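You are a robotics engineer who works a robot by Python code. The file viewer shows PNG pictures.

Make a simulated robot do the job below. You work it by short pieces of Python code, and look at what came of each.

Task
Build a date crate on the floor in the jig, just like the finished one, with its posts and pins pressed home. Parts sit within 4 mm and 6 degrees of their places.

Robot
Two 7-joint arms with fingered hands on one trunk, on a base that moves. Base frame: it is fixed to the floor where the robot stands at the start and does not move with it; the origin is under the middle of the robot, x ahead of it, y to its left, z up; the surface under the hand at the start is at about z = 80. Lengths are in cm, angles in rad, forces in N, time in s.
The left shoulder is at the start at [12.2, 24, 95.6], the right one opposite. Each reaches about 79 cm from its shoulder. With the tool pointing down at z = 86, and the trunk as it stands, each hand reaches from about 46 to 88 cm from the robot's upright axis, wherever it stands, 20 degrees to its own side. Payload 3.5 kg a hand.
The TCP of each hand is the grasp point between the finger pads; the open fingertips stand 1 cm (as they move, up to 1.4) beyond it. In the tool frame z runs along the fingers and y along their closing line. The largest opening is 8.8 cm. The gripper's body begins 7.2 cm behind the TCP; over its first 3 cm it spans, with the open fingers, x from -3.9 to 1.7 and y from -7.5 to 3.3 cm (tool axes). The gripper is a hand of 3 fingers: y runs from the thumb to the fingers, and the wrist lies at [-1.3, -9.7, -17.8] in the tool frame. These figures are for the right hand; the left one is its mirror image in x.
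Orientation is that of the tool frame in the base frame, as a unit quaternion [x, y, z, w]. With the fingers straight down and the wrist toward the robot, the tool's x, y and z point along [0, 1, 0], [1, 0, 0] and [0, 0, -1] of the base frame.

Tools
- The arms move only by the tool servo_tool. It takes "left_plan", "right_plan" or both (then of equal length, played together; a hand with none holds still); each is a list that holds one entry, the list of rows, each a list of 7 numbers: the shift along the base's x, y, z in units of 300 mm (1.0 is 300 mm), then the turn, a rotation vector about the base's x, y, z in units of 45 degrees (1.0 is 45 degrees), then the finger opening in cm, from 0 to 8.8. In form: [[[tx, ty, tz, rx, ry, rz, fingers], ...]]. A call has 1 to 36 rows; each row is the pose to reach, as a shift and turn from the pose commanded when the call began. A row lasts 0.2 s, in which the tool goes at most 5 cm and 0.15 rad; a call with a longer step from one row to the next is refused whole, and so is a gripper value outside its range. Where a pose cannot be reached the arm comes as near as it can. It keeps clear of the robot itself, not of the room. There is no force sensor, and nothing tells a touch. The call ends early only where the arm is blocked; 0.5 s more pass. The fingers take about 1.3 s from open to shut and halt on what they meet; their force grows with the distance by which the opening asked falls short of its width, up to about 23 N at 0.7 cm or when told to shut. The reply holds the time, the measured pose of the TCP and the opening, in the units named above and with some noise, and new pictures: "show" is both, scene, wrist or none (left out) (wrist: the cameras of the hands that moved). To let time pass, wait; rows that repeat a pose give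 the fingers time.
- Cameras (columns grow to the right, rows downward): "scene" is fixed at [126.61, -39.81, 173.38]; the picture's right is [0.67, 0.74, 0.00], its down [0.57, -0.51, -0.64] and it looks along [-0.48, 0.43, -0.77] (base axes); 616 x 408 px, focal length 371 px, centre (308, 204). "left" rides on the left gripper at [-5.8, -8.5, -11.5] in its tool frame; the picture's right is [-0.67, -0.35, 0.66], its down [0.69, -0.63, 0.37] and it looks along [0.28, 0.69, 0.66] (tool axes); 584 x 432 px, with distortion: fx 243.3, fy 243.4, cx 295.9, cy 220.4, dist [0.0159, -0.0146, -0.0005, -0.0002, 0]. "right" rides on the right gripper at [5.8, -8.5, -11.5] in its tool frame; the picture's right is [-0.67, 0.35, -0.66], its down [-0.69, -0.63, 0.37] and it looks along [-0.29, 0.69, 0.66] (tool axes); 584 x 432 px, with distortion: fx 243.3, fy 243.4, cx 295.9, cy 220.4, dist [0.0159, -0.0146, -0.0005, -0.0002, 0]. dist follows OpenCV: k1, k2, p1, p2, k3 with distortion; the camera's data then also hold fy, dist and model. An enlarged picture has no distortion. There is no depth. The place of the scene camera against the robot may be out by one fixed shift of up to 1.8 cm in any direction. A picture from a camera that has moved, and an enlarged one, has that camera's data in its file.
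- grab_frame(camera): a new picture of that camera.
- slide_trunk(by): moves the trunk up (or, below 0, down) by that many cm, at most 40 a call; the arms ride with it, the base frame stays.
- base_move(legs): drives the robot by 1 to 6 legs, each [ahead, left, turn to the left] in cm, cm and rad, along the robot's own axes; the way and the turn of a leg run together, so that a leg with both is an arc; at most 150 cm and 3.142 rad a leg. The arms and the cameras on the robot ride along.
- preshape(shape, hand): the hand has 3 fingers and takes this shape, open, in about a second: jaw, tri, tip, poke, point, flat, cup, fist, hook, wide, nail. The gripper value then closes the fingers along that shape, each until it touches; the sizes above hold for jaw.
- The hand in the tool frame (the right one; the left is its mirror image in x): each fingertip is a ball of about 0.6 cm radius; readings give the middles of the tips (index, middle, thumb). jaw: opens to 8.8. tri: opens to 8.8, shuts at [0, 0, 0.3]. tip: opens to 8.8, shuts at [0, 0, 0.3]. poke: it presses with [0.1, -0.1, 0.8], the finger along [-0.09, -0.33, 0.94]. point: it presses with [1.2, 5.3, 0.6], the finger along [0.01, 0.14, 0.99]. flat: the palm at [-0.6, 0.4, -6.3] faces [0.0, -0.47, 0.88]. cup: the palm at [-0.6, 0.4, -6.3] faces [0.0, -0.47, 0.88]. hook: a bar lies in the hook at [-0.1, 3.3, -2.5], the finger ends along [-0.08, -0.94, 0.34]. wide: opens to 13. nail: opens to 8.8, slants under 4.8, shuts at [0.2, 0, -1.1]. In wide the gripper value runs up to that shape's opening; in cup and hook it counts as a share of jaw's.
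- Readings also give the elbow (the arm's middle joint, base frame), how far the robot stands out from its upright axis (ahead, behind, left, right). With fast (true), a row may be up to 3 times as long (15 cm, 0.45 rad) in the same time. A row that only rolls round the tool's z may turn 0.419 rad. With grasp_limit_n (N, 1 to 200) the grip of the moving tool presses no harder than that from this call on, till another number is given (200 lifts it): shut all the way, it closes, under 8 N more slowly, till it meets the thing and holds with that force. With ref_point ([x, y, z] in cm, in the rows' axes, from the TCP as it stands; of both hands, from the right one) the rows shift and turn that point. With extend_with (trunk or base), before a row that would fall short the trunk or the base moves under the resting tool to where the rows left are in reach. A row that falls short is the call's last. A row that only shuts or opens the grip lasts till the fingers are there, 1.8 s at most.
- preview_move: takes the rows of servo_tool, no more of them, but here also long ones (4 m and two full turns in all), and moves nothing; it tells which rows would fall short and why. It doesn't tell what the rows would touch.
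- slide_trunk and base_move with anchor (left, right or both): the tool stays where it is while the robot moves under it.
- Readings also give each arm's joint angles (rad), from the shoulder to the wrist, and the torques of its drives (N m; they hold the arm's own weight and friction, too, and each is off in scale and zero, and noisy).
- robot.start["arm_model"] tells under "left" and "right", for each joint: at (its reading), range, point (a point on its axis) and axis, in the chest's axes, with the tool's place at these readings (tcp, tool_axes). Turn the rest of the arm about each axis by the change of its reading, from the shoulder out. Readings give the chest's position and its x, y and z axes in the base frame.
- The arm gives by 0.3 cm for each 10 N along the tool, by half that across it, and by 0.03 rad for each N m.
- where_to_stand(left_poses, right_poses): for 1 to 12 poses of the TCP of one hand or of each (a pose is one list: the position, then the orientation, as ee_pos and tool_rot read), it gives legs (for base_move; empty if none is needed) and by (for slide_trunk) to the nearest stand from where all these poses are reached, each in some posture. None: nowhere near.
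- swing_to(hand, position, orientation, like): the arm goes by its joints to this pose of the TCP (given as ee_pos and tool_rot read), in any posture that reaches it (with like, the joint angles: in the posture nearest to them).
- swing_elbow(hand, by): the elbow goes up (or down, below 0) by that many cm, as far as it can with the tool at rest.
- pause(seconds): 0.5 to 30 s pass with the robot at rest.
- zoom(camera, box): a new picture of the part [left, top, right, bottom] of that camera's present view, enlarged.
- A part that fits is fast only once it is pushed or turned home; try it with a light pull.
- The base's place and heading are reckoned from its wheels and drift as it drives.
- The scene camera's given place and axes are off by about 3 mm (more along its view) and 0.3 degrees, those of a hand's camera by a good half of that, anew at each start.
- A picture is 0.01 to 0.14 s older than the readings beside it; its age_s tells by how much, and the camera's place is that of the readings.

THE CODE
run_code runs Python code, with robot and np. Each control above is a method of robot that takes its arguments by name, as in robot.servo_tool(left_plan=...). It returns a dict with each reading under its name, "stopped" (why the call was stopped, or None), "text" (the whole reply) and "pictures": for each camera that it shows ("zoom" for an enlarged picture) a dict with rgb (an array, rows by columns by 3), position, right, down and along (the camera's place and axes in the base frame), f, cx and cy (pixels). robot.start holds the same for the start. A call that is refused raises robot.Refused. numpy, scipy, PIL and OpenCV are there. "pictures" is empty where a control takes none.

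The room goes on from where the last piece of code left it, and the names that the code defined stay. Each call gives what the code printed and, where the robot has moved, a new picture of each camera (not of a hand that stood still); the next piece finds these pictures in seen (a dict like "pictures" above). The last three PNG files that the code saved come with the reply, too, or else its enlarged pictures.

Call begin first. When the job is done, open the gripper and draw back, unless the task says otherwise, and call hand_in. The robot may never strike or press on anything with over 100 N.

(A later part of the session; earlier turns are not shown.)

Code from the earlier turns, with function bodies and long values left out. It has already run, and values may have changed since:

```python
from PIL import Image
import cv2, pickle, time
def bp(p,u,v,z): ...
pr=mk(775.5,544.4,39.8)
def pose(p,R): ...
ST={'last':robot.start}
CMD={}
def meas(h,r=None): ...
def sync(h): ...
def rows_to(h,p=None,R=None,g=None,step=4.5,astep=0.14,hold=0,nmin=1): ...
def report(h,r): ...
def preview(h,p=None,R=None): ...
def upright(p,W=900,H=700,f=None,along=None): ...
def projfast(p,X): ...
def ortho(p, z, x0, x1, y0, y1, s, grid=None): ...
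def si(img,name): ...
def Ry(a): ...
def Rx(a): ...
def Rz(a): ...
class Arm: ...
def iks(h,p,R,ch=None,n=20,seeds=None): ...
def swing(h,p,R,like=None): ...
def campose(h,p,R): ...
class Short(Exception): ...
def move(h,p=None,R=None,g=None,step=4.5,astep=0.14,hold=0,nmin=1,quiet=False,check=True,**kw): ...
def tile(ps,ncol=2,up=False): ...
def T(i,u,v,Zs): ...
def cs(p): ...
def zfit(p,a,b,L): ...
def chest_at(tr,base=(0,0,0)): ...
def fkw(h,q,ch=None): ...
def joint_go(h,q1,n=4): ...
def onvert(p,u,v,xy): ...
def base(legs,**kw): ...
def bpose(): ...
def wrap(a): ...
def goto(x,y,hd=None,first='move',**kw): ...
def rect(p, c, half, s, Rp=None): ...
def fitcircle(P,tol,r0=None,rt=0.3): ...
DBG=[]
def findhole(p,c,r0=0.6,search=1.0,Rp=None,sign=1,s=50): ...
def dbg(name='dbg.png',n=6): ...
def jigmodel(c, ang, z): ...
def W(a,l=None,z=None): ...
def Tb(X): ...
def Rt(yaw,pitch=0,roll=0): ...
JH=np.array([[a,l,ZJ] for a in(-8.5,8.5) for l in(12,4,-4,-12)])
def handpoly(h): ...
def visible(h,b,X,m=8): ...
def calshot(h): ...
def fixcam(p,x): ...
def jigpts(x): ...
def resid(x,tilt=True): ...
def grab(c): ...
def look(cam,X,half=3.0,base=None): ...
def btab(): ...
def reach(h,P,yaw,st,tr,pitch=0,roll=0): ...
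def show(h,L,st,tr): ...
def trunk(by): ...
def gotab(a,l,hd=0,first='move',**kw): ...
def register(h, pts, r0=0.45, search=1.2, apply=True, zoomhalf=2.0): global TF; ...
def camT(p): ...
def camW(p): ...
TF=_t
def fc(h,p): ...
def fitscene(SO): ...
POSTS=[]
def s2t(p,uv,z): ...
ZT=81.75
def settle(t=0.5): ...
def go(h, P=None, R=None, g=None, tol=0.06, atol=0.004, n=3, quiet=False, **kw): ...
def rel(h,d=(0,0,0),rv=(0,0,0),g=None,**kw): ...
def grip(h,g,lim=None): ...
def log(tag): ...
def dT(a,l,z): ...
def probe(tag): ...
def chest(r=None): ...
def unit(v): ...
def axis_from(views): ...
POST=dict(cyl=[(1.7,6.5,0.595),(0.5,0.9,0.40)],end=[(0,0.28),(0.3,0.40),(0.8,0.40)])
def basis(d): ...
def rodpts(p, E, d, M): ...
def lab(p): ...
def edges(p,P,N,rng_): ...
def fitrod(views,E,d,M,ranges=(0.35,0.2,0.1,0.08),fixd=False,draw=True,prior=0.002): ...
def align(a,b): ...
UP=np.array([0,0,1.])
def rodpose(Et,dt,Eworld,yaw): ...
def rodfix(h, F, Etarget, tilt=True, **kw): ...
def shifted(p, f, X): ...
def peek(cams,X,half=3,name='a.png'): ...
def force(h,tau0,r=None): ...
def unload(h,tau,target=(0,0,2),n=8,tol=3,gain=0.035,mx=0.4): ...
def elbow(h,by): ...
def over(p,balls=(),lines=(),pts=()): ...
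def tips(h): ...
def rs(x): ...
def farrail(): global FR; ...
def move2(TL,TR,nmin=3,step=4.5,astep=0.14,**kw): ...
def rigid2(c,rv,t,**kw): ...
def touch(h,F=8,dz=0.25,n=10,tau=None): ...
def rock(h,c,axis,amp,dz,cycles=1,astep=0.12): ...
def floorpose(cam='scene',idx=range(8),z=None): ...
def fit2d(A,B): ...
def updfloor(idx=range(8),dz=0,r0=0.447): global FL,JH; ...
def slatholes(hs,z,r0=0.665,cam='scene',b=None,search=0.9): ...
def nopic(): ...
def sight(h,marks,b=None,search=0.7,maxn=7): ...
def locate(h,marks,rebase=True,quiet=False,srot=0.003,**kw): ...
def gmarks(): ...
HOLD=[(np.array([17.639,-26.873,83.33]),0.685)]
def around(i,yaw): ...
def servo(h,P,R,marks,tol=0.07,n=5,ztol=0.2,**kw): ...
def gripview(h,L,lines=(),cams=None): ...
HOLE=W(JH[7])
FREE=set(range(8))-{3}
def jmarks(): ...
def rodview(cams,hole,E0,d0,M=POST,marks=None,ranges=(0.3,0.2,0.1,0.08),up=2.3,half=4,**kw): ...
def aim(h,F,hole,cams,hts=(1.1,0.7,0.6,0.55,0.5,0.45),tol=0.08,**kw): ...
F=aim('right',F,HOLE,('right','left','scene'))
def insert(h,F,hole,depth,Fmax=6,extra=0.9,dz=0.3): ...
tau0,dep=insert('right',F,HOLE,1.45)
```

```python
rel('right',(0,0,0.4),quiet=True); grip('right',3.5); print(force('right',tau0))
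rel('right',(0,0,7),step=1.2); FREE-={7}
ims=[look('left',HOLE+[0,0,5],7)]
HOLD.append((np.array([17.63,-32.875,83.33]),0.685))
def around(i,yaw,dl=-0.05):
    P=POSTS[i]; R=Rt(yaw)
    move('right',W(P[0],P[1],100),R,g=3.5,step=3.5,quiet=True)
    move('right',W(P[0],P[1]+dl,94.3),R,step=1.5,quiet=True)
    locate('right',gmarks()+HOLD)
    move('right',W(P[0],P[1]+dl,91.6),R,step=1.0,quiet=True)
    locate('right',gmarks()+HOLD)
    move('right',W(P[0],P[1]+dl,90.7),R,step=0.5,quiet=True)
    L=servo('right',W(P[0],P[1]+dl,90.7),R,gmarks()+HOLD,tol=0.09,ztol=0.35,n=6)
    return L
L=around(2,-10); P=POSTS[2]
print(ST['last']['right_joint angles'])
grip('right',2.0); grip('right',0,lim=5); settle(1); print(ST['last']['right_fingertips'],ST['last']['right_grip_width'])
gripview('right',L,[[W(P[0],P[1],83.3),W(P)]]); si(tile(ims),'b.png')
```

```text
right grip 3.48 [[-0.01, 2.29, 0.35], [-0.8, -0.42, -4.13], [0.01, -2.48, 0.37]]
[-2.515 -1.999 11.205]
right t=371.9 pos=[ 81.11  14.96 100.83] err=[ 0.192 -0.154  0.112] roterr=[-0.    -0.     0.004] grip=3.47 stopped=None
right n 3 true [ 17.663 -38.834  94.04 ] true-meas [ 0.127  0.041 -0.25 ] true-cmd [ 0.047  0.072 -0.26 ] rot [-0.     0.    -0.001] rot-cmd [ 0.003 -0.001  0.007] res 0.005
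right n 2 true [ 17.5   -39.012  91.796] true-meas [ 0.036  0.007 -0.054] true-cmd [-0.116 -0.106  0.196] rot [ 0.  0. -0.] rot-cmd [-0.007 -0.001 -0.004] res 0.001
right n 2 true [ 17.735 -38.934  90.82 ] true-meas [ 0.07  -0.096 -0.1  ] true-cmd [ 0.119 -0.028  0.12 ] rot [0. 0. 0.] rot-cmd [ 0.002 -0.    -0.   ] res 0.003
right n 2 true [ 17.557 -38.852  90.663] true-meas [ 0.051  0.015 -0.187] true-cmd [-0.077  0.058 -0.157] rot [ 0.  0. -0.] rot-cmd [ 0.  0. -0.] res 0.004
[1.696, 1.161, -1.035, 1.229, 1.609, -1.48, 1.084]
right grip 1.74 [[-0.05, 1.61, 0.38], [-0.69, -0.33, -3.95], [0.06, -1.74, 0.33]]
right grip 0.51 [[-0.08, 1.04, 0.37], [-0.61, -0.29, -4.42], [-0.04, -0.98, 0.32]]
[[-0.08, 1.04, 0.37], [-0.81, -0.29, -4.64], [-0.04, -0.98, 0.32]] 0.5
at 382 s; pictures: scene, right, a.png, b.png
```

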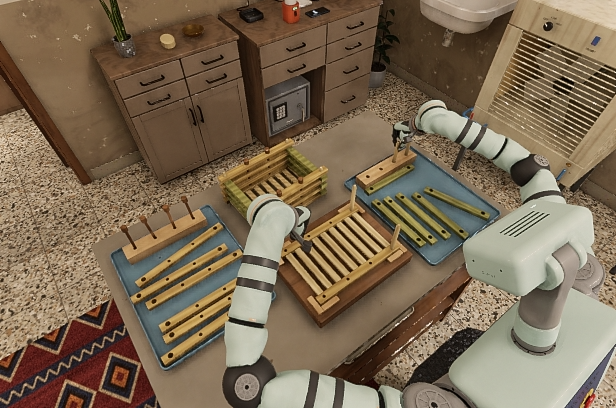

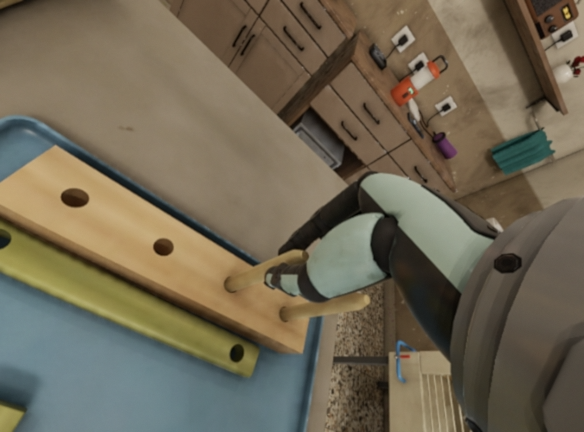

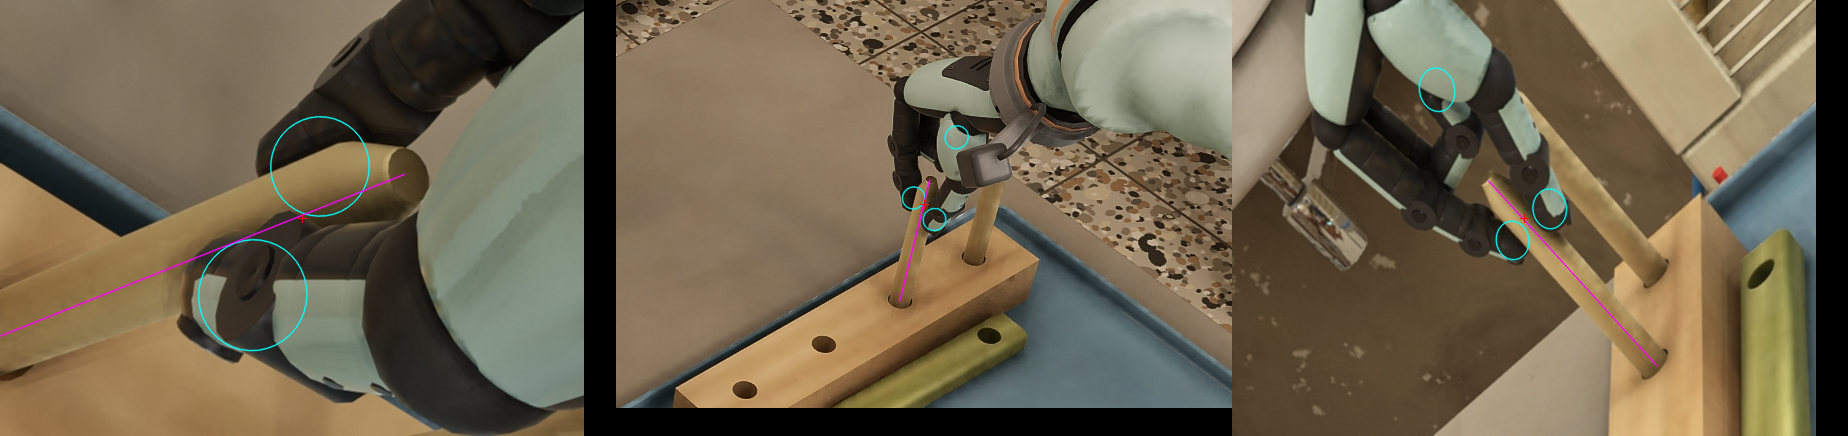

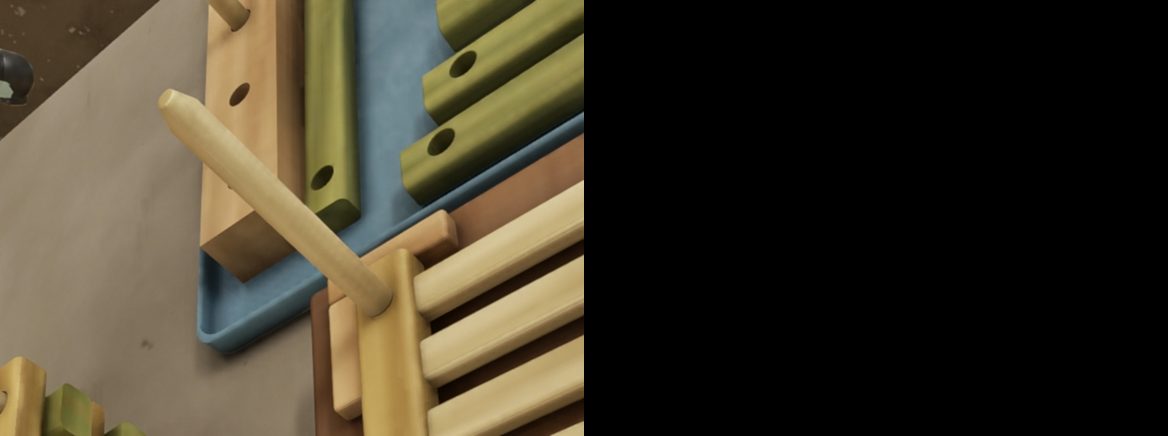

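```python
rel('right',(0,0,3.6),step=0.5,quiet=True); rel('right',(0,0,5.5),step=1.2); print(ST['last']['right_fingertips'])
move('left',W(2,33,99),Rt(-60),step=3)
updfloor([0,1,2,5,6])
HOLE=W(JH[4])
move('right',W(0,-22,100.5),Rt(15),step=2.5,astep=0.1,quiet=True)
move('right',W(0,2,100.5),Rt(35),step=2.5,astep=0.1,quiet=True)
move('right',HOLE+[0,0,14],Rt(38),step=2.5,astep=0.1)
move('right',HOLE+[0,0,10.45+2],Rt(38),step=1)
print(ST['last']['right_joint angles'],ST['last']['right_fingertips'])
F=rodview(('right','left'),HOLE,HOLE+[0,0,2],UP,ranges=(0.5,0.35,0.2,0.1,0.08))
```

```text
right t=385.4 pos=[73.86 42.92 99.91] err=[0.132 0.052 0.147] roterr=[-0. -0.  0.] grip=0.69 stopped=None
[[-0.08, 1.04, 0.37], [-0.7, -0.15, -4.84], [0.14, -1.05, 0.22]]
left t=387.6 pos=[ 85.51 -29.81  98.98] err=[ 0.053 -0.103 -0.02 ] roterr=[0.    0.    0.002] grip=0.02 stopped=None
floor [ 0.377 -0.022  0.506] n 5 res 0.004
right t=395.0 pos=[79.99 -8.45 99.45] err=[ 0.185 -0.02   0.065] roterr=[-0.002  0.001  0.   ] grip=0.56 stopped=None
right t=395.7 pos=[79.95 -8.44 97.96] err=[ 0.145 -0.01   0.125] roterr=[-0.003  0.004 -0.003] grip=0.56 stopped=None
[2.152, 0.145, -1.016, 0.702, 1.698, -1.496, 0.803] [[-0.04, 1.04, 0.32], [-0.7, -0.15, -4.84], [0.04, -0.98, 0.32]]
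locate: too few 1
end-hole [-0.353  0.087  2.075] axis [0.015 0.007 1.   ] 0.007 [63, 63]
at 396 s; pictures: scene, right, left, a.png
```

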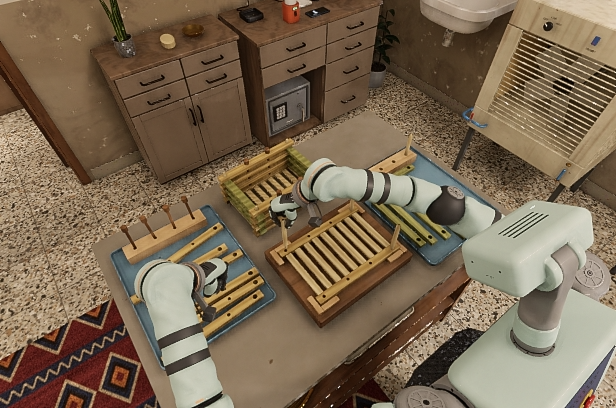

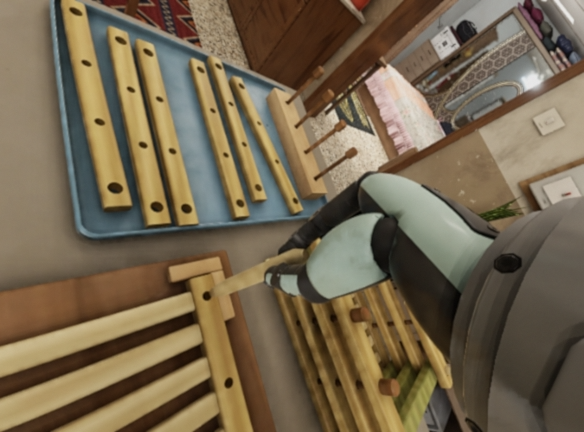

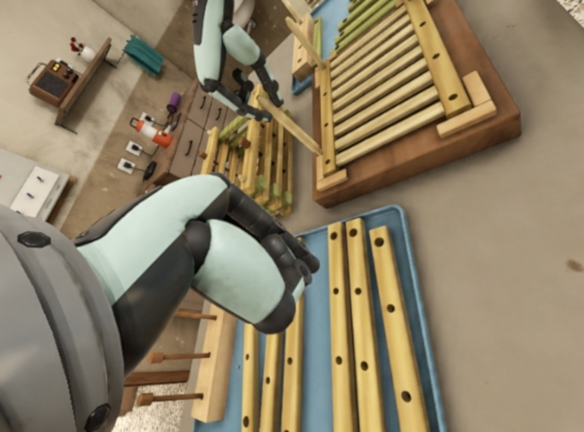

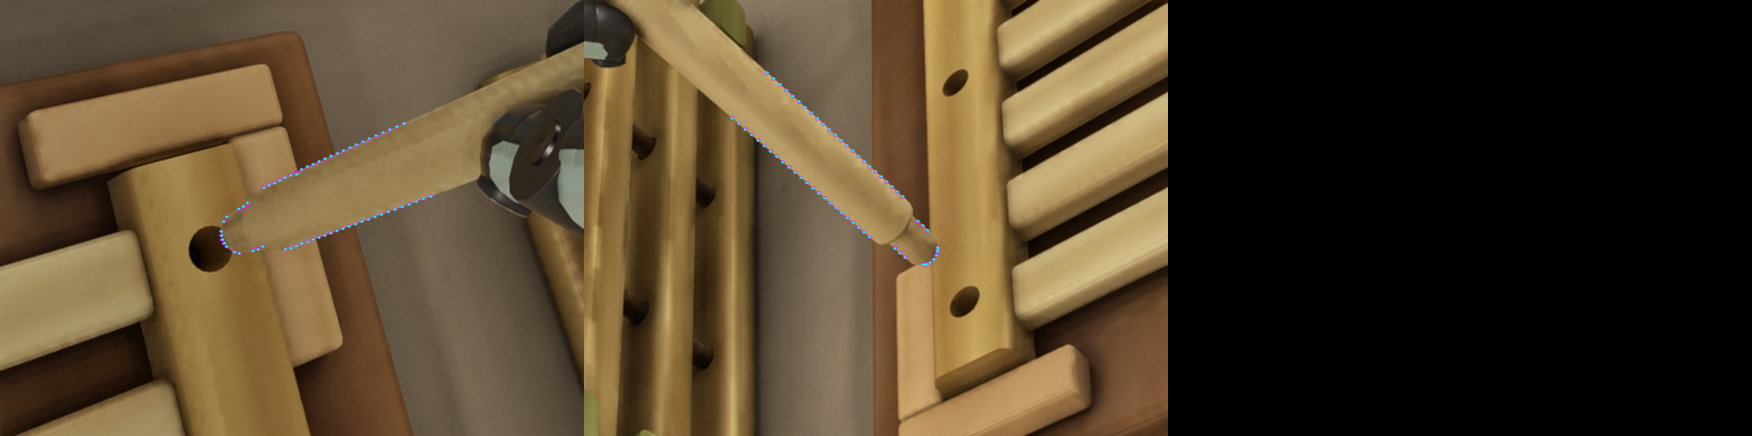

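```python
prr=fc('scene',dict(pr,rgb=np.array(Image.open('trayR.png').convert('RGB'))))
YEL=[]
for a,b_ in [((200,197),(350,90)),((190,232),(359,134)),((222,244),(391,145)),((250,290),(425,184)),((259,313),(435,204)),((257,357),(433,233))]:
    hs=[]
    for uv in(a,b_):
        f=findhole(prr,bp(prr,*uv,ZT),0.665,0.6); hs.append(Tb(f['X']))
    YEL.append(np.array(hs)); print(YEL[-1].ravel(),np.linalg.norm(hs[0]-hs[1]))
DBG.clear()
def ymarks():
    out=[]
    for y in YEL:
        if y is None: continue
        out+=[(y[0],0.665),(y[1],0.665),(y[0]+(y[1]-y[0])/3,0.46),(y[0]+(y[1]-y[0])*2/3,0.46)]
    return out
F=rodview(('right','left','scene'),HOLE,F['E'],F['d'],marks=jmarks()+ymarks())
F=aim('right',F,HOLE,('right','left','scene'),marks=jmarks()+ymarks())
if np.hypot(*(F['E']-HOLE)[:2])<0.1:
    tau0,dep=insert('right',F,HOLE,1.45,Fmax=4,extra=0.3)
    V=peek(('right','left','scene'),HOLE+[0,0,4],6,'b.png')
```

```text
[26.2   47.248 81.75  30.104 23.573 81.75 ] 23.994825798542784
[22.253 49.981 81.75  22.606 25.978 81.75 ] 24.005558836294853
[18.349 47.381 81.75  18.363 23.38  81.75 ] 24.0016744589817
[10.529 46.861 81.75  10.556 22.852 81.75 ] 24.009279106236207
[ 7.3   47.2   81.75   7.365 23.199 81.75 ] 24.001437328685732
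[ 2.846 49.439 81.75   3.858 25.457 81.75 ] 24.003357056648646
end-hole [-0.319  0.065  2.014] axis [0.023 0.006 1.   ] 0.02 [63, 63, 63]
end-hole [-0.148 -0.062  1.105] axis [0.012 0.004 1.   ] 0.016 [63, 63, 63]
end-hole [-0.174 -0.154  0.677] axis [0.031 0.025 0.999] 0.018 [63, 63, 63]
end-hole [-0.082 -0.16   0.589] axis [0.005 0.005 1.   ] 0.016 [63, 63, 63]
end-hole [-0.081 -0.045  0.57 ] axis [0.004 0.005 1.   ] 0.019 [63, 63, 63]
end-hole [-0.074  0.027  0.536] axis [0.008 0.005 1.   ] 0.019 [63, 63, 63]
  depth 0.25 [ 0.867  0.972 -0.727] 0.55
  depth 0.55 [-0.319 -0.822 -0.77 ] 0.45
  depth 0.85 [ 1.002  1.253 -0.037] 0.45
  depth 1.15 [-0.335 -0.597 -0.066] 0.47
  depth 1.45 [ 0.754  1.121 -0.637] 0.47
  depth 1.75 [1.321 0.833 4.635] 0.47
at 404 s; pictures: scene, right, a.png, b.png
```

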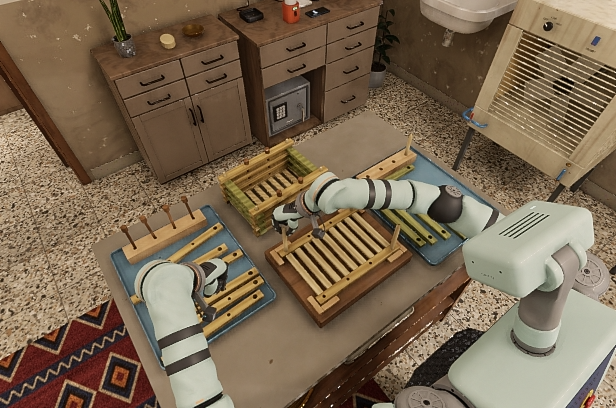

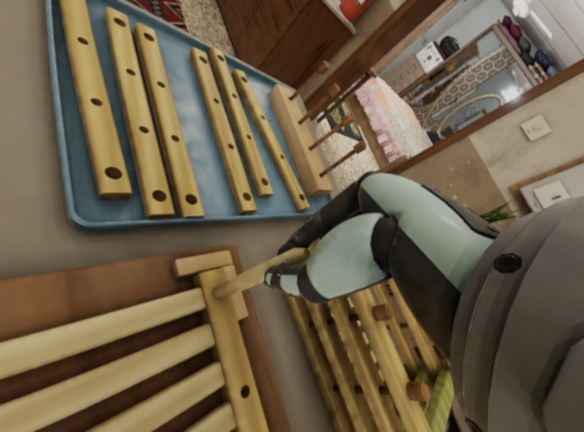

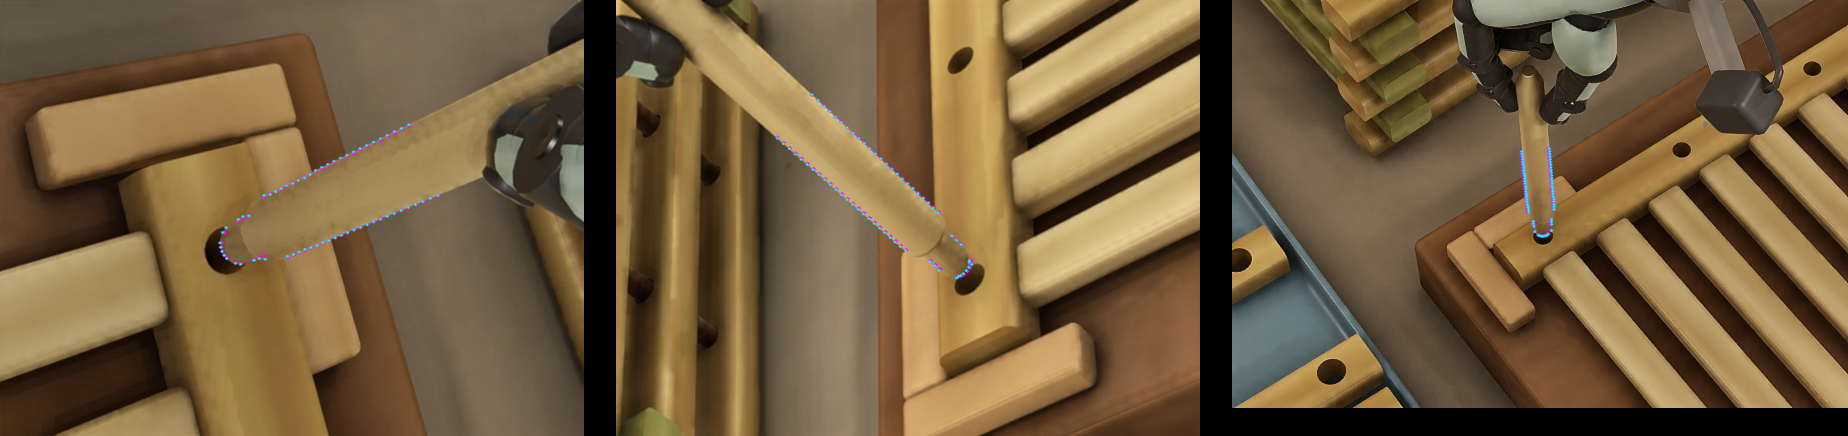

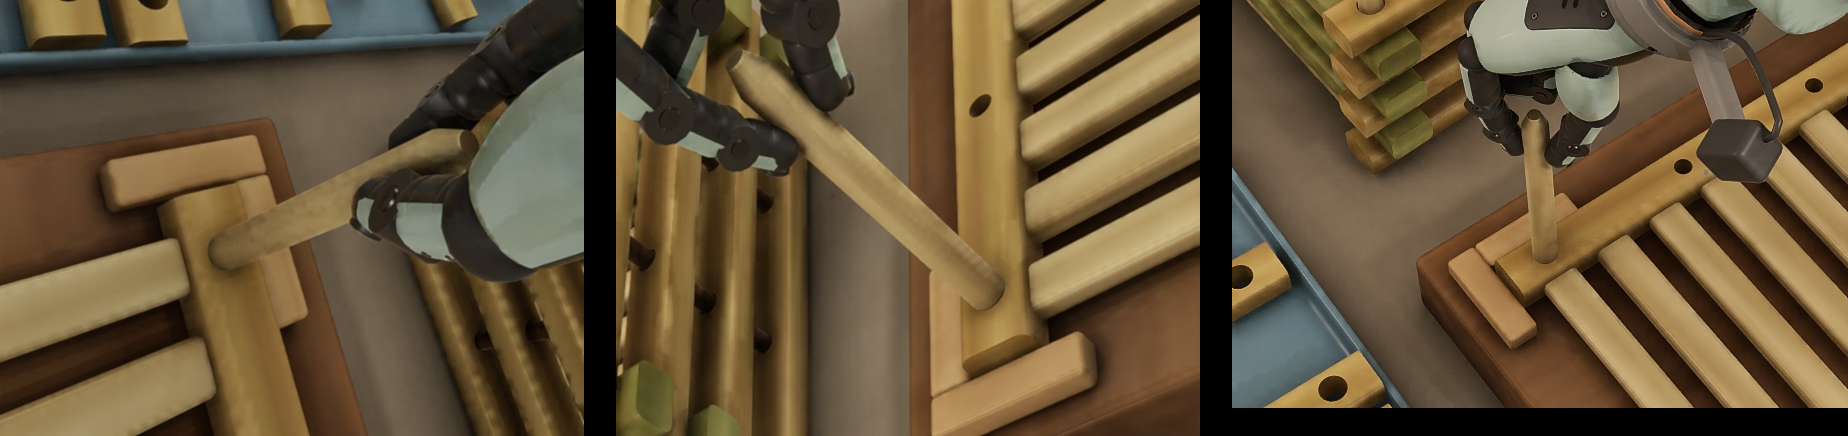

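```python
print('elbow',Tb(ST['last']['right_elbow']))
grip('right',3.5); print(force('right',tau0))
rel('right',(0,0,6),step=1.2); FREE-={4}
ims=[look('left',HOLE+[0,0,5],7)]
HOLD.append((np.array([17.62,-38.875,83.33]),0.685))
move('right',W(6,-15,102),Rt(15),step=3.5)
L=around(3,-15); P=POSTS[3]
print(ST['last']['right_joint angles'])
grip('right',2.0); grip('right',0,lim=5); settle(1); print(ST['last']['right_fingertips'],ST['last']['right_grip_width'])
gripview('right',L,[[W(P[0],P[1],83.3),W(P)]],cams=('scene',)); si(tile(ims,1),'b.png')
```

```text
elbow [-13.806 -17.946 105.02 ]
right grip 3.16 [[0.03, 2.26, 0.43], [-0.73, -0.39, -4.01], [-0.01, -2.44, 0.36]]
[ 0.289  0.243 -0.208]
right t=407.7 pos=[ 79.87  -8.33 100.17] err=[ 0.191 -0.021  0.118] roterr=[-0.002 -0.006  0.002] grip=3.17 stopped=None
right t=409.7 pos=[ 84.13  18.19 102.21] err=[ 0.124 -0.247  0.21 ] roterr=[-0.     0.003  0.004] grip=3.17 stopped=None
right n 3 true [ 17.813 -44.794  94.07 ] true-meas [ 0.195  0.145 -0.2  ] true-cmd [ 0.209  0.156 -0.23 ] rot [0. 0. 0.] rot-cmd [ 0.    -0.     0.006] res 0.008
right n 3 true [ 17.491 -45.105  91.894] true-meas [ 0.078  0.115 -0.126] true-cmd [-0.113 -0.155  0.294] rot [0.    0.    0.001] rot-cmd [-0.002 -0.001 -0.002] res 0.007
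right n 3 true [ 17.528 -44.975  90.647] true-meas [-0.001 -0.021 -0.173] true-cmd [-0.076 -0.025 -0.053] rot [0. 0. 0.] rot-cmd [-0.    -0.    -0.002] res 0.007
[1.672, 1.213, -1.023, 1.141, 1.609, -1.456, 1.021]
right grip 1.89 [[0.01, 1.4, 0.36], [-0.78, -0.31, -3.97], [0.01, -1.65, 0.19]]
right grip 0.58 [[0.03, 1.09, 0.37], [-0.67, -0.25, -4.41], [-0.03, -0.92, 0.32]]
[[0.03, 1.09, 0.37], [-0.64, -0.33, -4.68], [-0.03, -0.92, 0.32]] 0.59
at 420 s; pictures: scene, right, a.png, b.png
```

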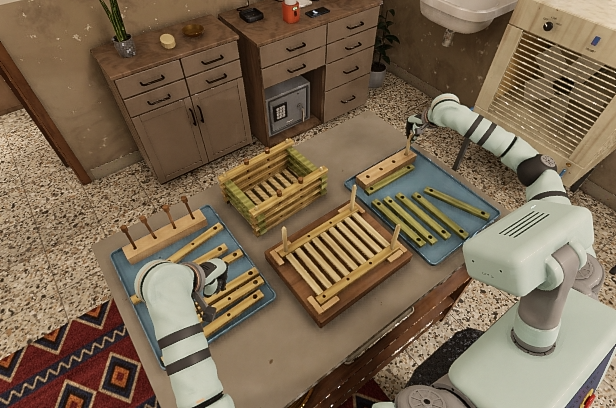

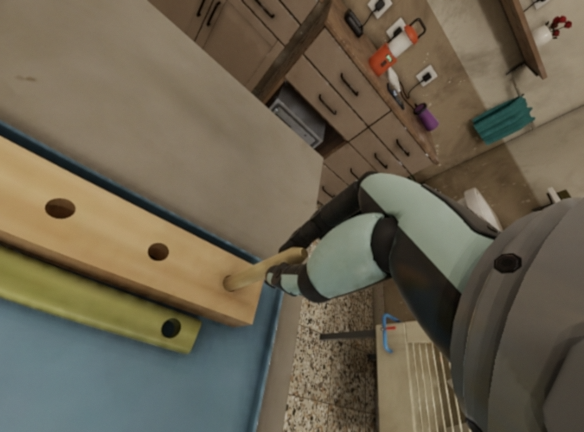

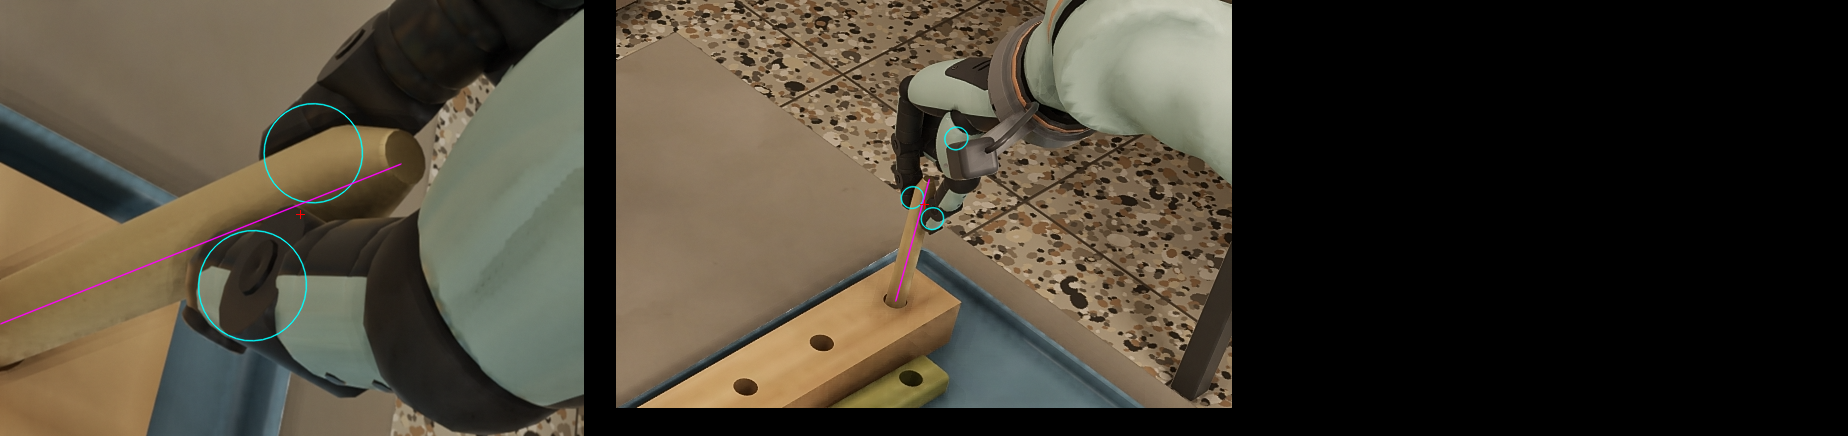

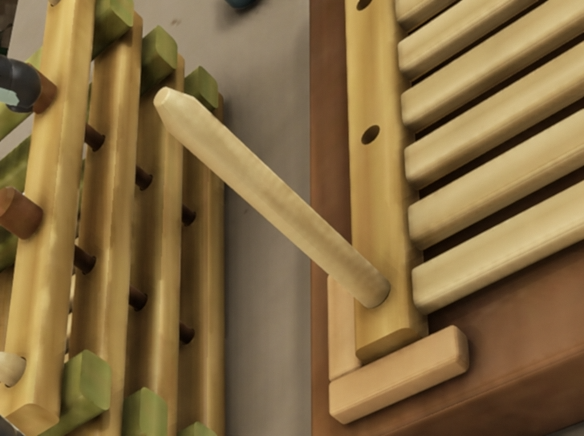

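```python
def box(cam,b): return fc(cam,robot.zoom(camera=cam,box=b)['pictures']['zoom'])
a0=box('right',[215,230,315,304])
rel('right',(0,0,1.5),step=0.4,quiet=True); settle(2); a1=box('right',[215,230,315,304]); ft=np.array(ST['last']['right_fingertips']); print(ft)
si(tile([a0,a1]),'b.png')
if ft[0,1]-ft[2,1]>1.75:
    rel('right',(0,0,2.1),step=0.5,quiet=True); rel('right',(0,0,5.5),step=1.2); print(ST['last']['right_fingertips'])
    updfloor([0,1,2,5,6])
    move('left',W(-2,31,99),Rt(-70),step=3)
    HOLE=W(JH[0])
    move('right',W(0,-22,100.5),Rt(15),step=2.5,astep=0.1,quiet=True)
    move('right',W(0,0,100.5),Rt(35),step=2.5,astep=0.1,quiet=True)
    move('right',HOLE+[0,0,14],Rt(45),step=2.5,astep=0.1)
    move('right',HOLE+[0,0,10.45+2],Rt(45),step=1)
    print(ST['last']['right_joint angles'],ST['last']['right_fingertips'],Tb(ST['last']['right_elbow']))
    F=rodview(('right','left','scene'),HOLE,HOLE+[0,0,2],UP,ranges=(0.5,0.35,0.2,0.1,0.08),marks=jmarks()+ymarks())
```

```text
[[ 0.03  1.09  0.37]
 [-0.64 -0.33 -4.68]
 [-0.03 -0.92  0.32]]
right t=425.5 pos=[74.11 49.03 99.97] err=[0.028 0.049 0.223] roterr=[-0.002 -0.001 -0.   ] grip=0.59 stopped=None
[[0.03, 1.09, 0.37], [-0.64, -0.33, -4.68], [-0.03, -0.92, 0.32]]
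floor [ 0.377 -0.023  0.504] n 5 res 0.005
left t=427.0 pos=[ 89.62 -27.96  98.85] err=[ 0.063 -0.038 -0.15 ] roterr=[ 0.005 -0.003 -0.001] grip=0.02 stopped=None
right t=435.0 pos=[96.86 -9.14 99.42] err=[0.071 0.041 0.035] roterr=[-0.    -0.    -0.004] grip=0.57 stopped=None
right t=436.0 pos=[96.83 -9.22 97.86] err=[ 0.041 -0.039  0.025] roterr=[-0.003 -0.001 -0.005] grip=0.57 stopped=None
[2.112, 0.38, -1.093, 1.581, 1.782, -1.655, 1.414] [[0.0, 0.97, 0.28], [-0.7, -0.2, -4.85], [0.02, -0.88, 0.29]] [-13.737 -22.078 109.55 ]
end-hole [-0.07   0.217  1.86 ] axis [ 0.003 -0.003  1.   ] 0.007 [63, 63, 63]
at 436 s; pictures: scene, right, left, b.png, a.png
```

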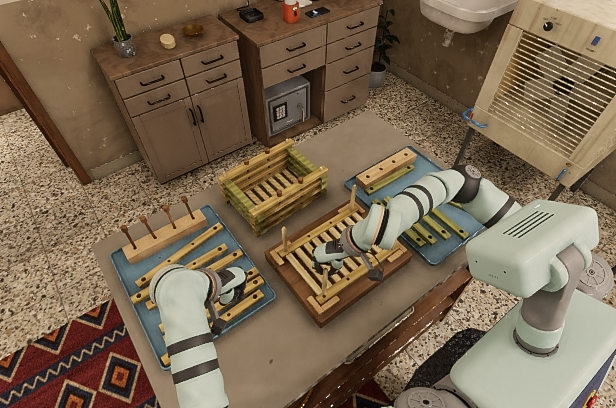

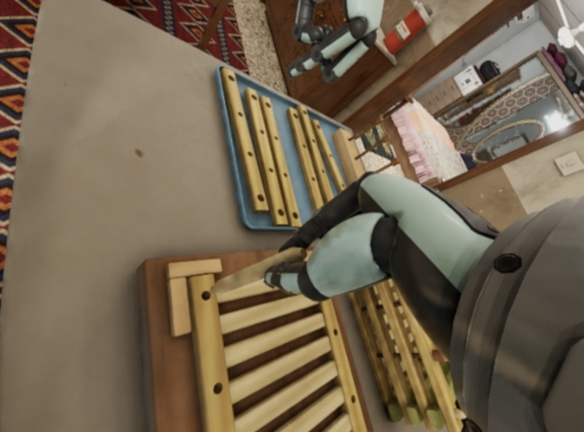

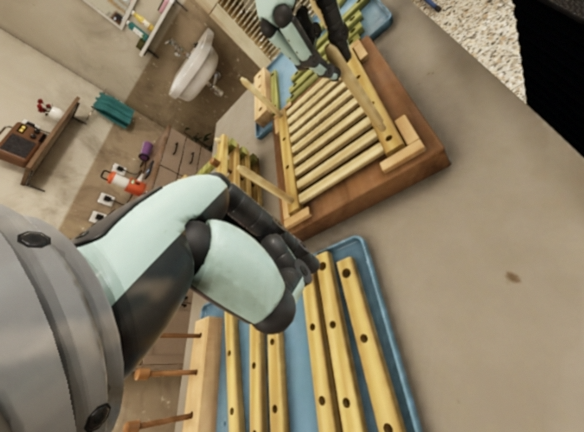

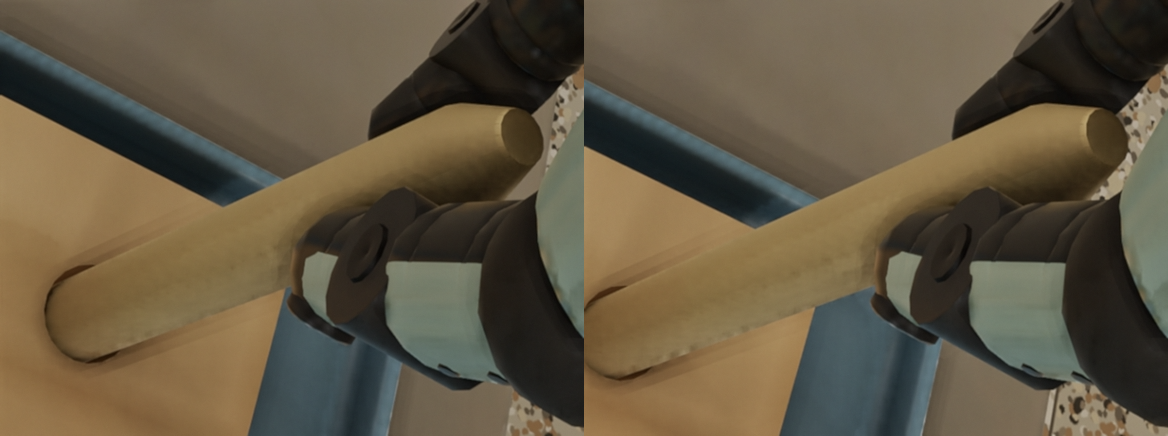

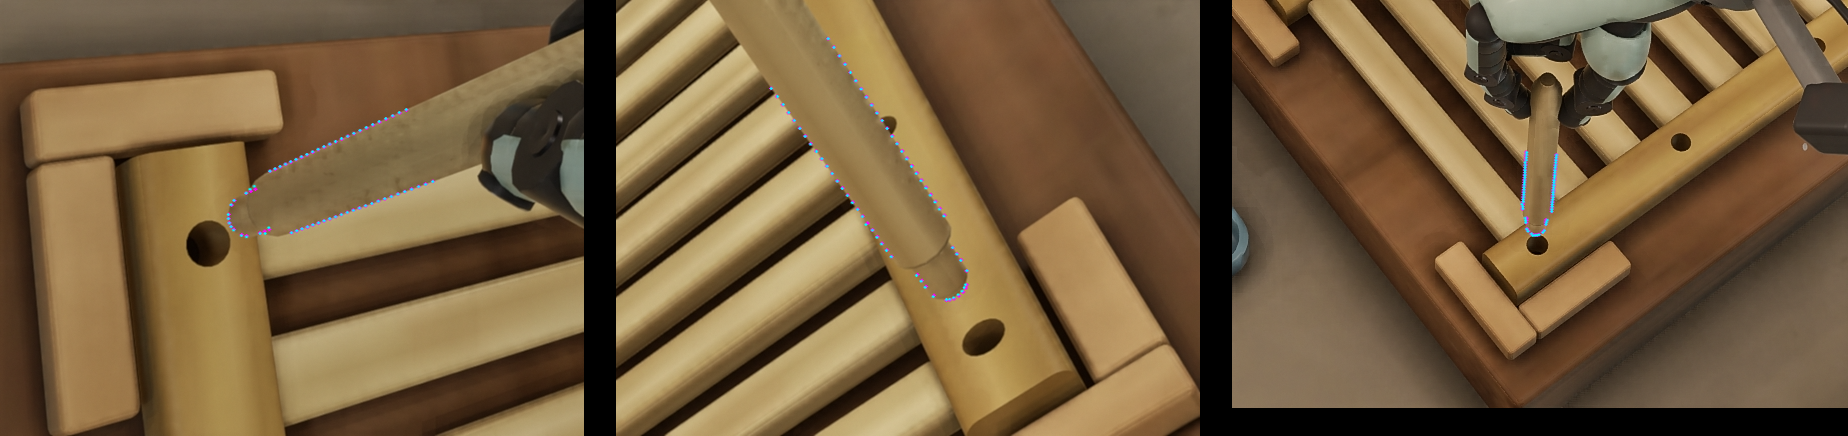

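```python
F=aim('right',F,HOLE,('right','left','scene'),marks=jmarks()+ymarks())
if np.hypot(*(F['E']-HOLE)[:2])<0.1:
    tau0,dep=insert('right',F,HOLE,1.45,Fmax=4,extra=0.25)
    if dep>1.3:
        grip('right',3.5); print(force('right',tau0)); rel('right',(0,0,7),step=1.2); FREE-={0}
    V=peek(('right','left','scene'),HOLE+[0,0,4],6,'a.png')
```

```text
end-hole [-0.008  0.023  1.18 ] axis [ 0.003 -0.002  1.   ] 0.008 [63, 63, 62]
end-hole [ 0.009 -0.006  0.697] axis [-0.001 -0.     1.   ] 0.008 [63, 63, 63]
  depth 0.25 [-0.316 -0.039 -0.833] 0.58
  depth 0.55 [ 0.517  0.322 -0.521] 0.68
  depth 0.85 [-0.402 -0.898  0.457] 0.68
  depth 1.15 [ 0.309  0.3   -0.015] 0.68
  depth 1.45 [ 0.109  0.572 -0.069] 0.68
  depth 1.75 [1.596 1.02  4.601] 0.69
right grip 3.39 [[0.03, 2.32, 0.26], [-0.65, -0.32, -4.02], [0.03, -2.39, 0.35]]
[ 0.085  0.531 -0.241]
right t=445.9 pos=[ 96.77  -8.97 101.3 ] err=[ 0.04  -0.022  0.152] roterr=[-0.003 -0.001 -0.002] grip=3.39 stopped=None
at 446 s; pictures: scene, right, a.png
```

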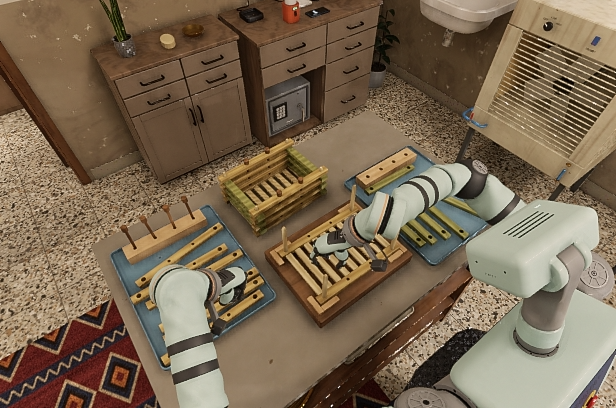

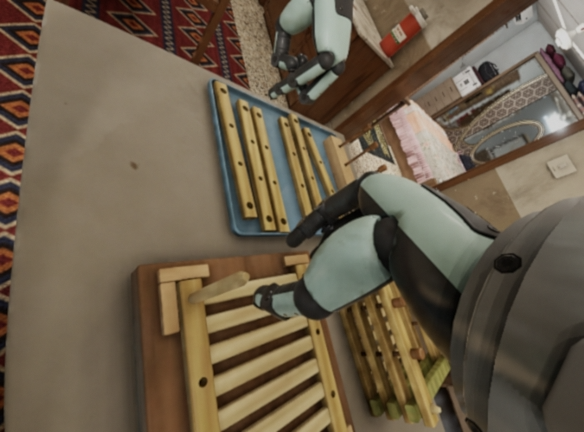

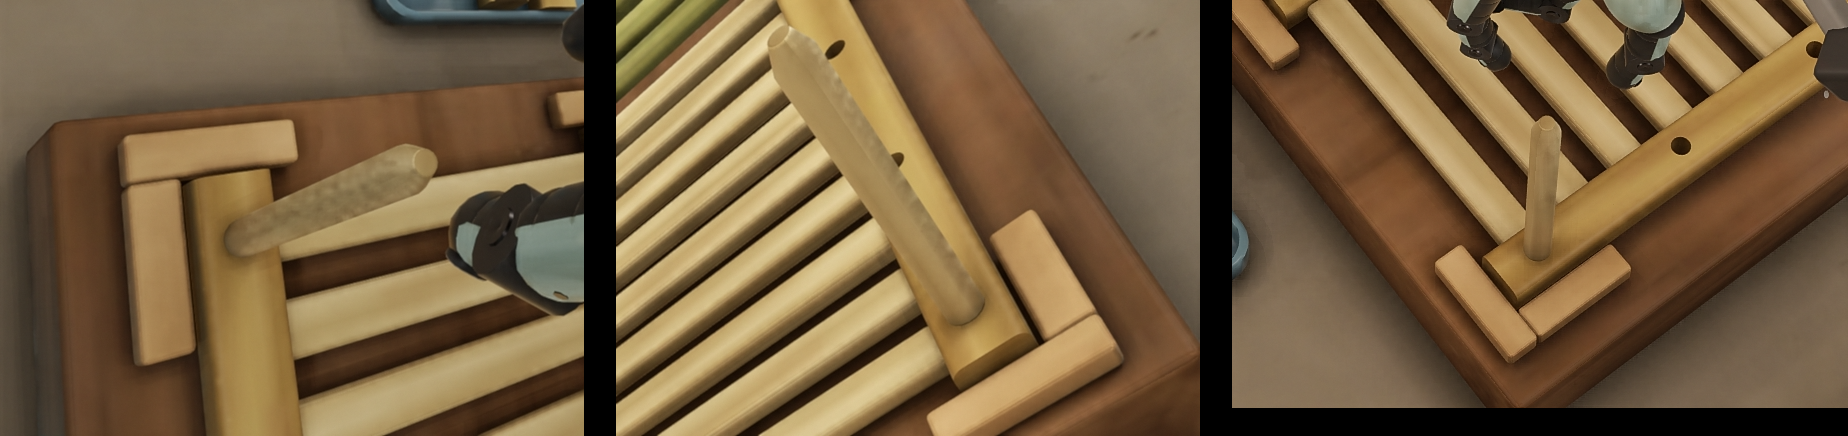

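```python
move('right',W(-2,-24,106),Rt(45),step=3.5)
move('left',W(-2,26,104),Rt(-55),step=3.5)
ST['last']=robot.preshape(shape='poke',hand='right'); settle(1); print(ST['last']['right_fingertips'])
updfloor([1,2,5,6])
TOP=dict(cyl=[(1.4,7.5,0.595)],end=[(0,0.29),(1.1,0.595)])
CI=[0,3,4,7]
TIPS={i:JH[i]+[0,0,10.6] for i in CI}
def measure_tips(cams=('right','left','scene'),idx=CI,marks=None,M=TOP,draw=True):
    cor={}
    for c in cams:
        if c!='scene':
            L=locate(c,marks or jmarks()+gmarks()+ymarks(),rebase=False,maxn=8); cor[c]=L['corr'] if L else None
    ims=[]; B={c:grab(c) for c in cams}
    for i in idx:
        X=W(TIPS[i]); V=[]
        for c in cams:
            if c=='scene': V.append(look(c,X-[0,0,3],4.5,B[c]))
            elif cor[c] and visible(c,B[c],X) and visible(c,B[c],X-[0,0,4]): V.append(cor[c](look(c,X-[0,0,3],4.5,B[c])))
        if len(V)<2: print(i,'only',len(V)); continue
        F=fitrod(V,X,-UP,M,ranges=(0.4,0.25,0.12,0.08)); TIPS[i]=Tb(F['E'])
        print(i,'tip-hole',TIPS[i]-JH[i],'lean',-Rz(-TF[2]).apply(F['d'])[:2],round(F['med'],3),F['n']); ims+=[cv2.resize(m,None,fx=.5,fy=.5,interpolation=cv2.INTER_AREA) for m in F['ims']]
    if ims: si(tile(ims,6),'a.png')
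measure_tips()
```

```text
right t=448.6 pos=[ 92.68  27.18 106.14] err=[0.209 0.179 0.14 ] roterr=[ 0.002 -0.001  0.004] grip=3.39 stopped=None
left t=449.8 pos=[ 89.98 -22.89 103.85] err=[ 0.158  0.039 -0.15 ] roterr=[0.006 0.002 0.005] grip=0.02 stopped=None
[[0.14, 0.02, 0.34], [-0.75, -0.34, -3.83], [0.51, -0.3, -3.41]]
floor [ 0.378 -0.023  0.497] n 4 res 0.004
right n 8 true [ -2.122 -24.047 105.953] true-meas [ 0.105 -0.016 -0.207] true-cmd [-0.122 -0.047 -0.047] rot [-0.003 -0.     0.002] rot-cmd [-0.001  0.002  0.006] res 0.015
left n 8 true [ -2.271  25.959 103.961] true-meas [-0.106  0.026  0.121] true-cmd [-0.271 -0.041 -0.039] rot [-0.001 -0.003  0.002] rot-cmd [-0.005  0.003  0.004] res 0.02
0 tip-hole [ 0.012 -0.02  10.83 ] lean [-0.003  0.002] 0.004 [69, 69]
3 tip-hole [ 0.012  0.003 10.858] lean [0.    0.002] 0.005 [69, 69]
4 tip-hole [ 0.016  0.014 10.878] lean [0.    0.001] 0.008 [69, 69, 69]
7 tip-hole [-0.007 -0.007 10.905] lean [-0.002  0.   ] 0.008 [69, 69, 69]
at 452 s; pictures: scene, right, left, a.png
```

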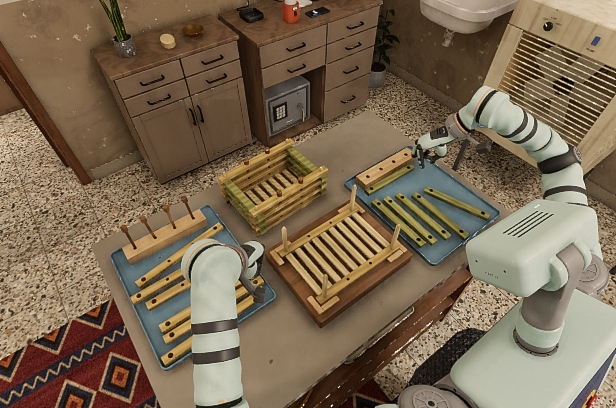

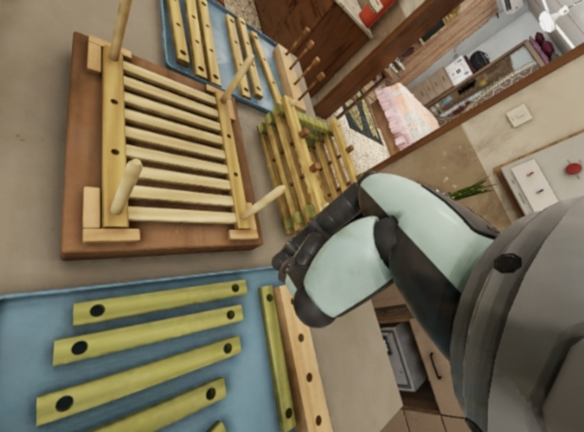

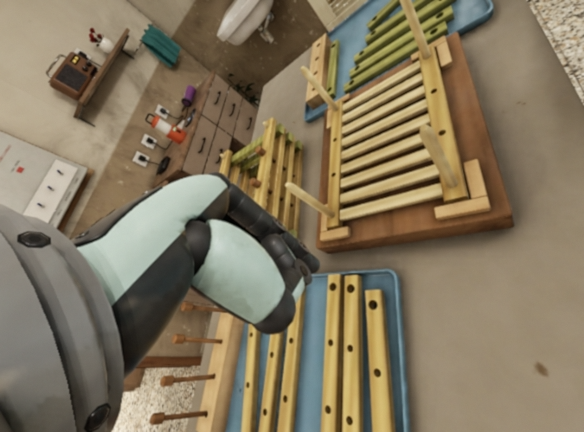

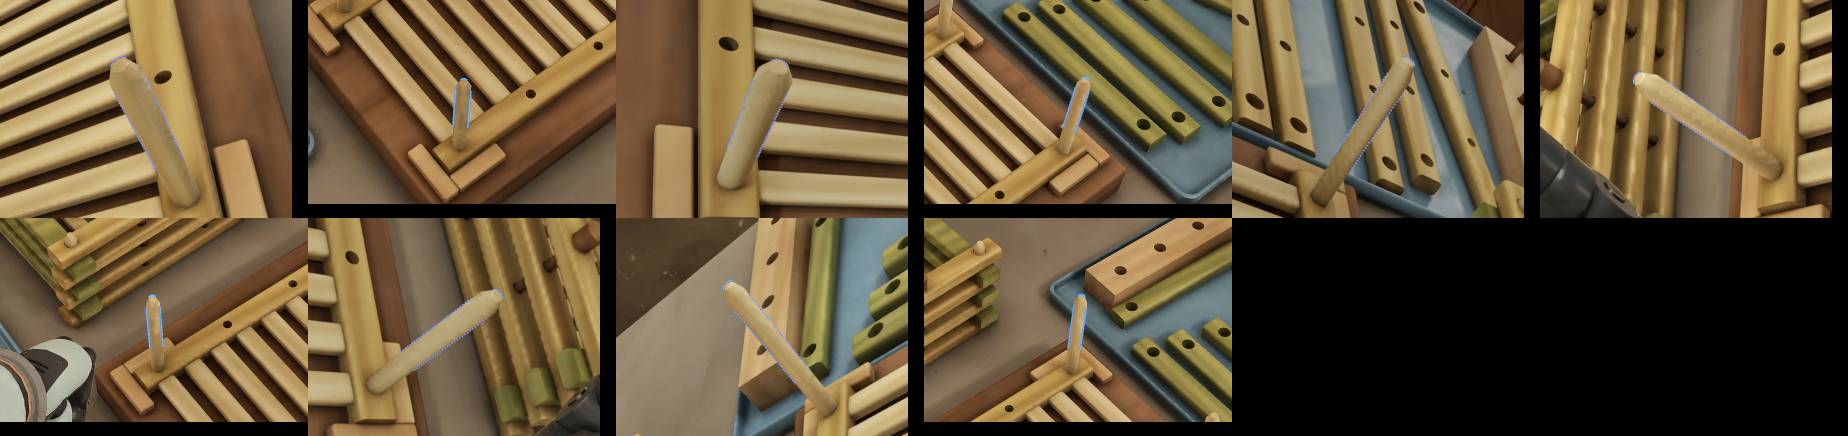

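```python
def allmarks(): return jmarks()+gmarks()+ymarks()
def press(h,X,yaw,Fm=18,tipoff=(0.12,0.0),marks=None,clear=3.5):
    R=Rt(yaw); sx=1 if h=='right' else -1; off=R.apply([tipoff[0]*sx,tipoff[1],0]); T=W(X)-off
    marks=marks or allmarks()
    move(h,T+[0,0,clear+2],R,step=3.5,quiet=True); move(h,T+[0,0,2.6],R,step=1.5,quiet=True)
    locate(h,marks,quiet=True); move(h,T+[0,0,1.8],R,step=0.5,quiet=True)
    L=servo(h,T+[0,0,1.6],R,marks,tol=0.1,ztol=0.35,n=4,quiet=True); print('off',Tb(L['p'])-Tb(T))
    tau=np.array(ST['last'][h+'_joint torques']); z0=CMD[h]['p'][2]
    for k in range(12):
        rel(h,(0,0,-0.25),step=0.15,quiet=True,check=False); Fo=force(h,tau)
        if Fo[2]>2: print('  z %.2f'%(CMD[h]['p'][2]-X[2]),Fo,ST['last'][h+'_fingertips'][0])
        if Fo[2]>Fm or np.hypot(*Fo[:2])>9 or CMD[h]['p'][2]<X[2]-0.9: break
    o='left' if h=='right' else 'right'; im=[look(h,W(X),3),look('scene',W(X),3)]
    rel(h,(0,0,clear+1.5),step=1.0,quiet=True); return im
ims=press('right',TIPS[3],30)+press('right',TIPS[7],25)
si(tile(ims,4),'a.png')
```

```text
off [0.024 0.023 1.686]
  z 0.69 [ 1.106 -0.827  4.437] [0.14, 0.02, 0.34]
  z 0.44 [4.537 2.975 7.965] [0.23, 0.0, 0.23]
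  z 0.19 [ 5.99   3.423 14.656] [0.22, -0.06, 0.24]
  z -0.06 [ 4.459  4.204 15.299] [0.29, -0.58, -0.12]
  z -0.31 [ 6.502  5.385 20.339] [0.35, -0.45, 0.09]
off [ 0.025 -0.031  1.672]
  z 0.67 [3.167 1.892 2.328] [0.15, 0.01, 0.24]
  z 0.42 [3.678 2.973 6.124] [0.24, 0.02, 0.17]
  z 0.17 [ 3.591  1.838 10.618] [0.24, 0.02, 0.17]
  z -0.08 [ 5.53   2.089 14.324] [0.24, 0.02, 0.17]
  z -0.33 [ 8.122  4.454 19.214] [0.24, 0.02, 0.17]
at 476 s; pictures: scene, right
```

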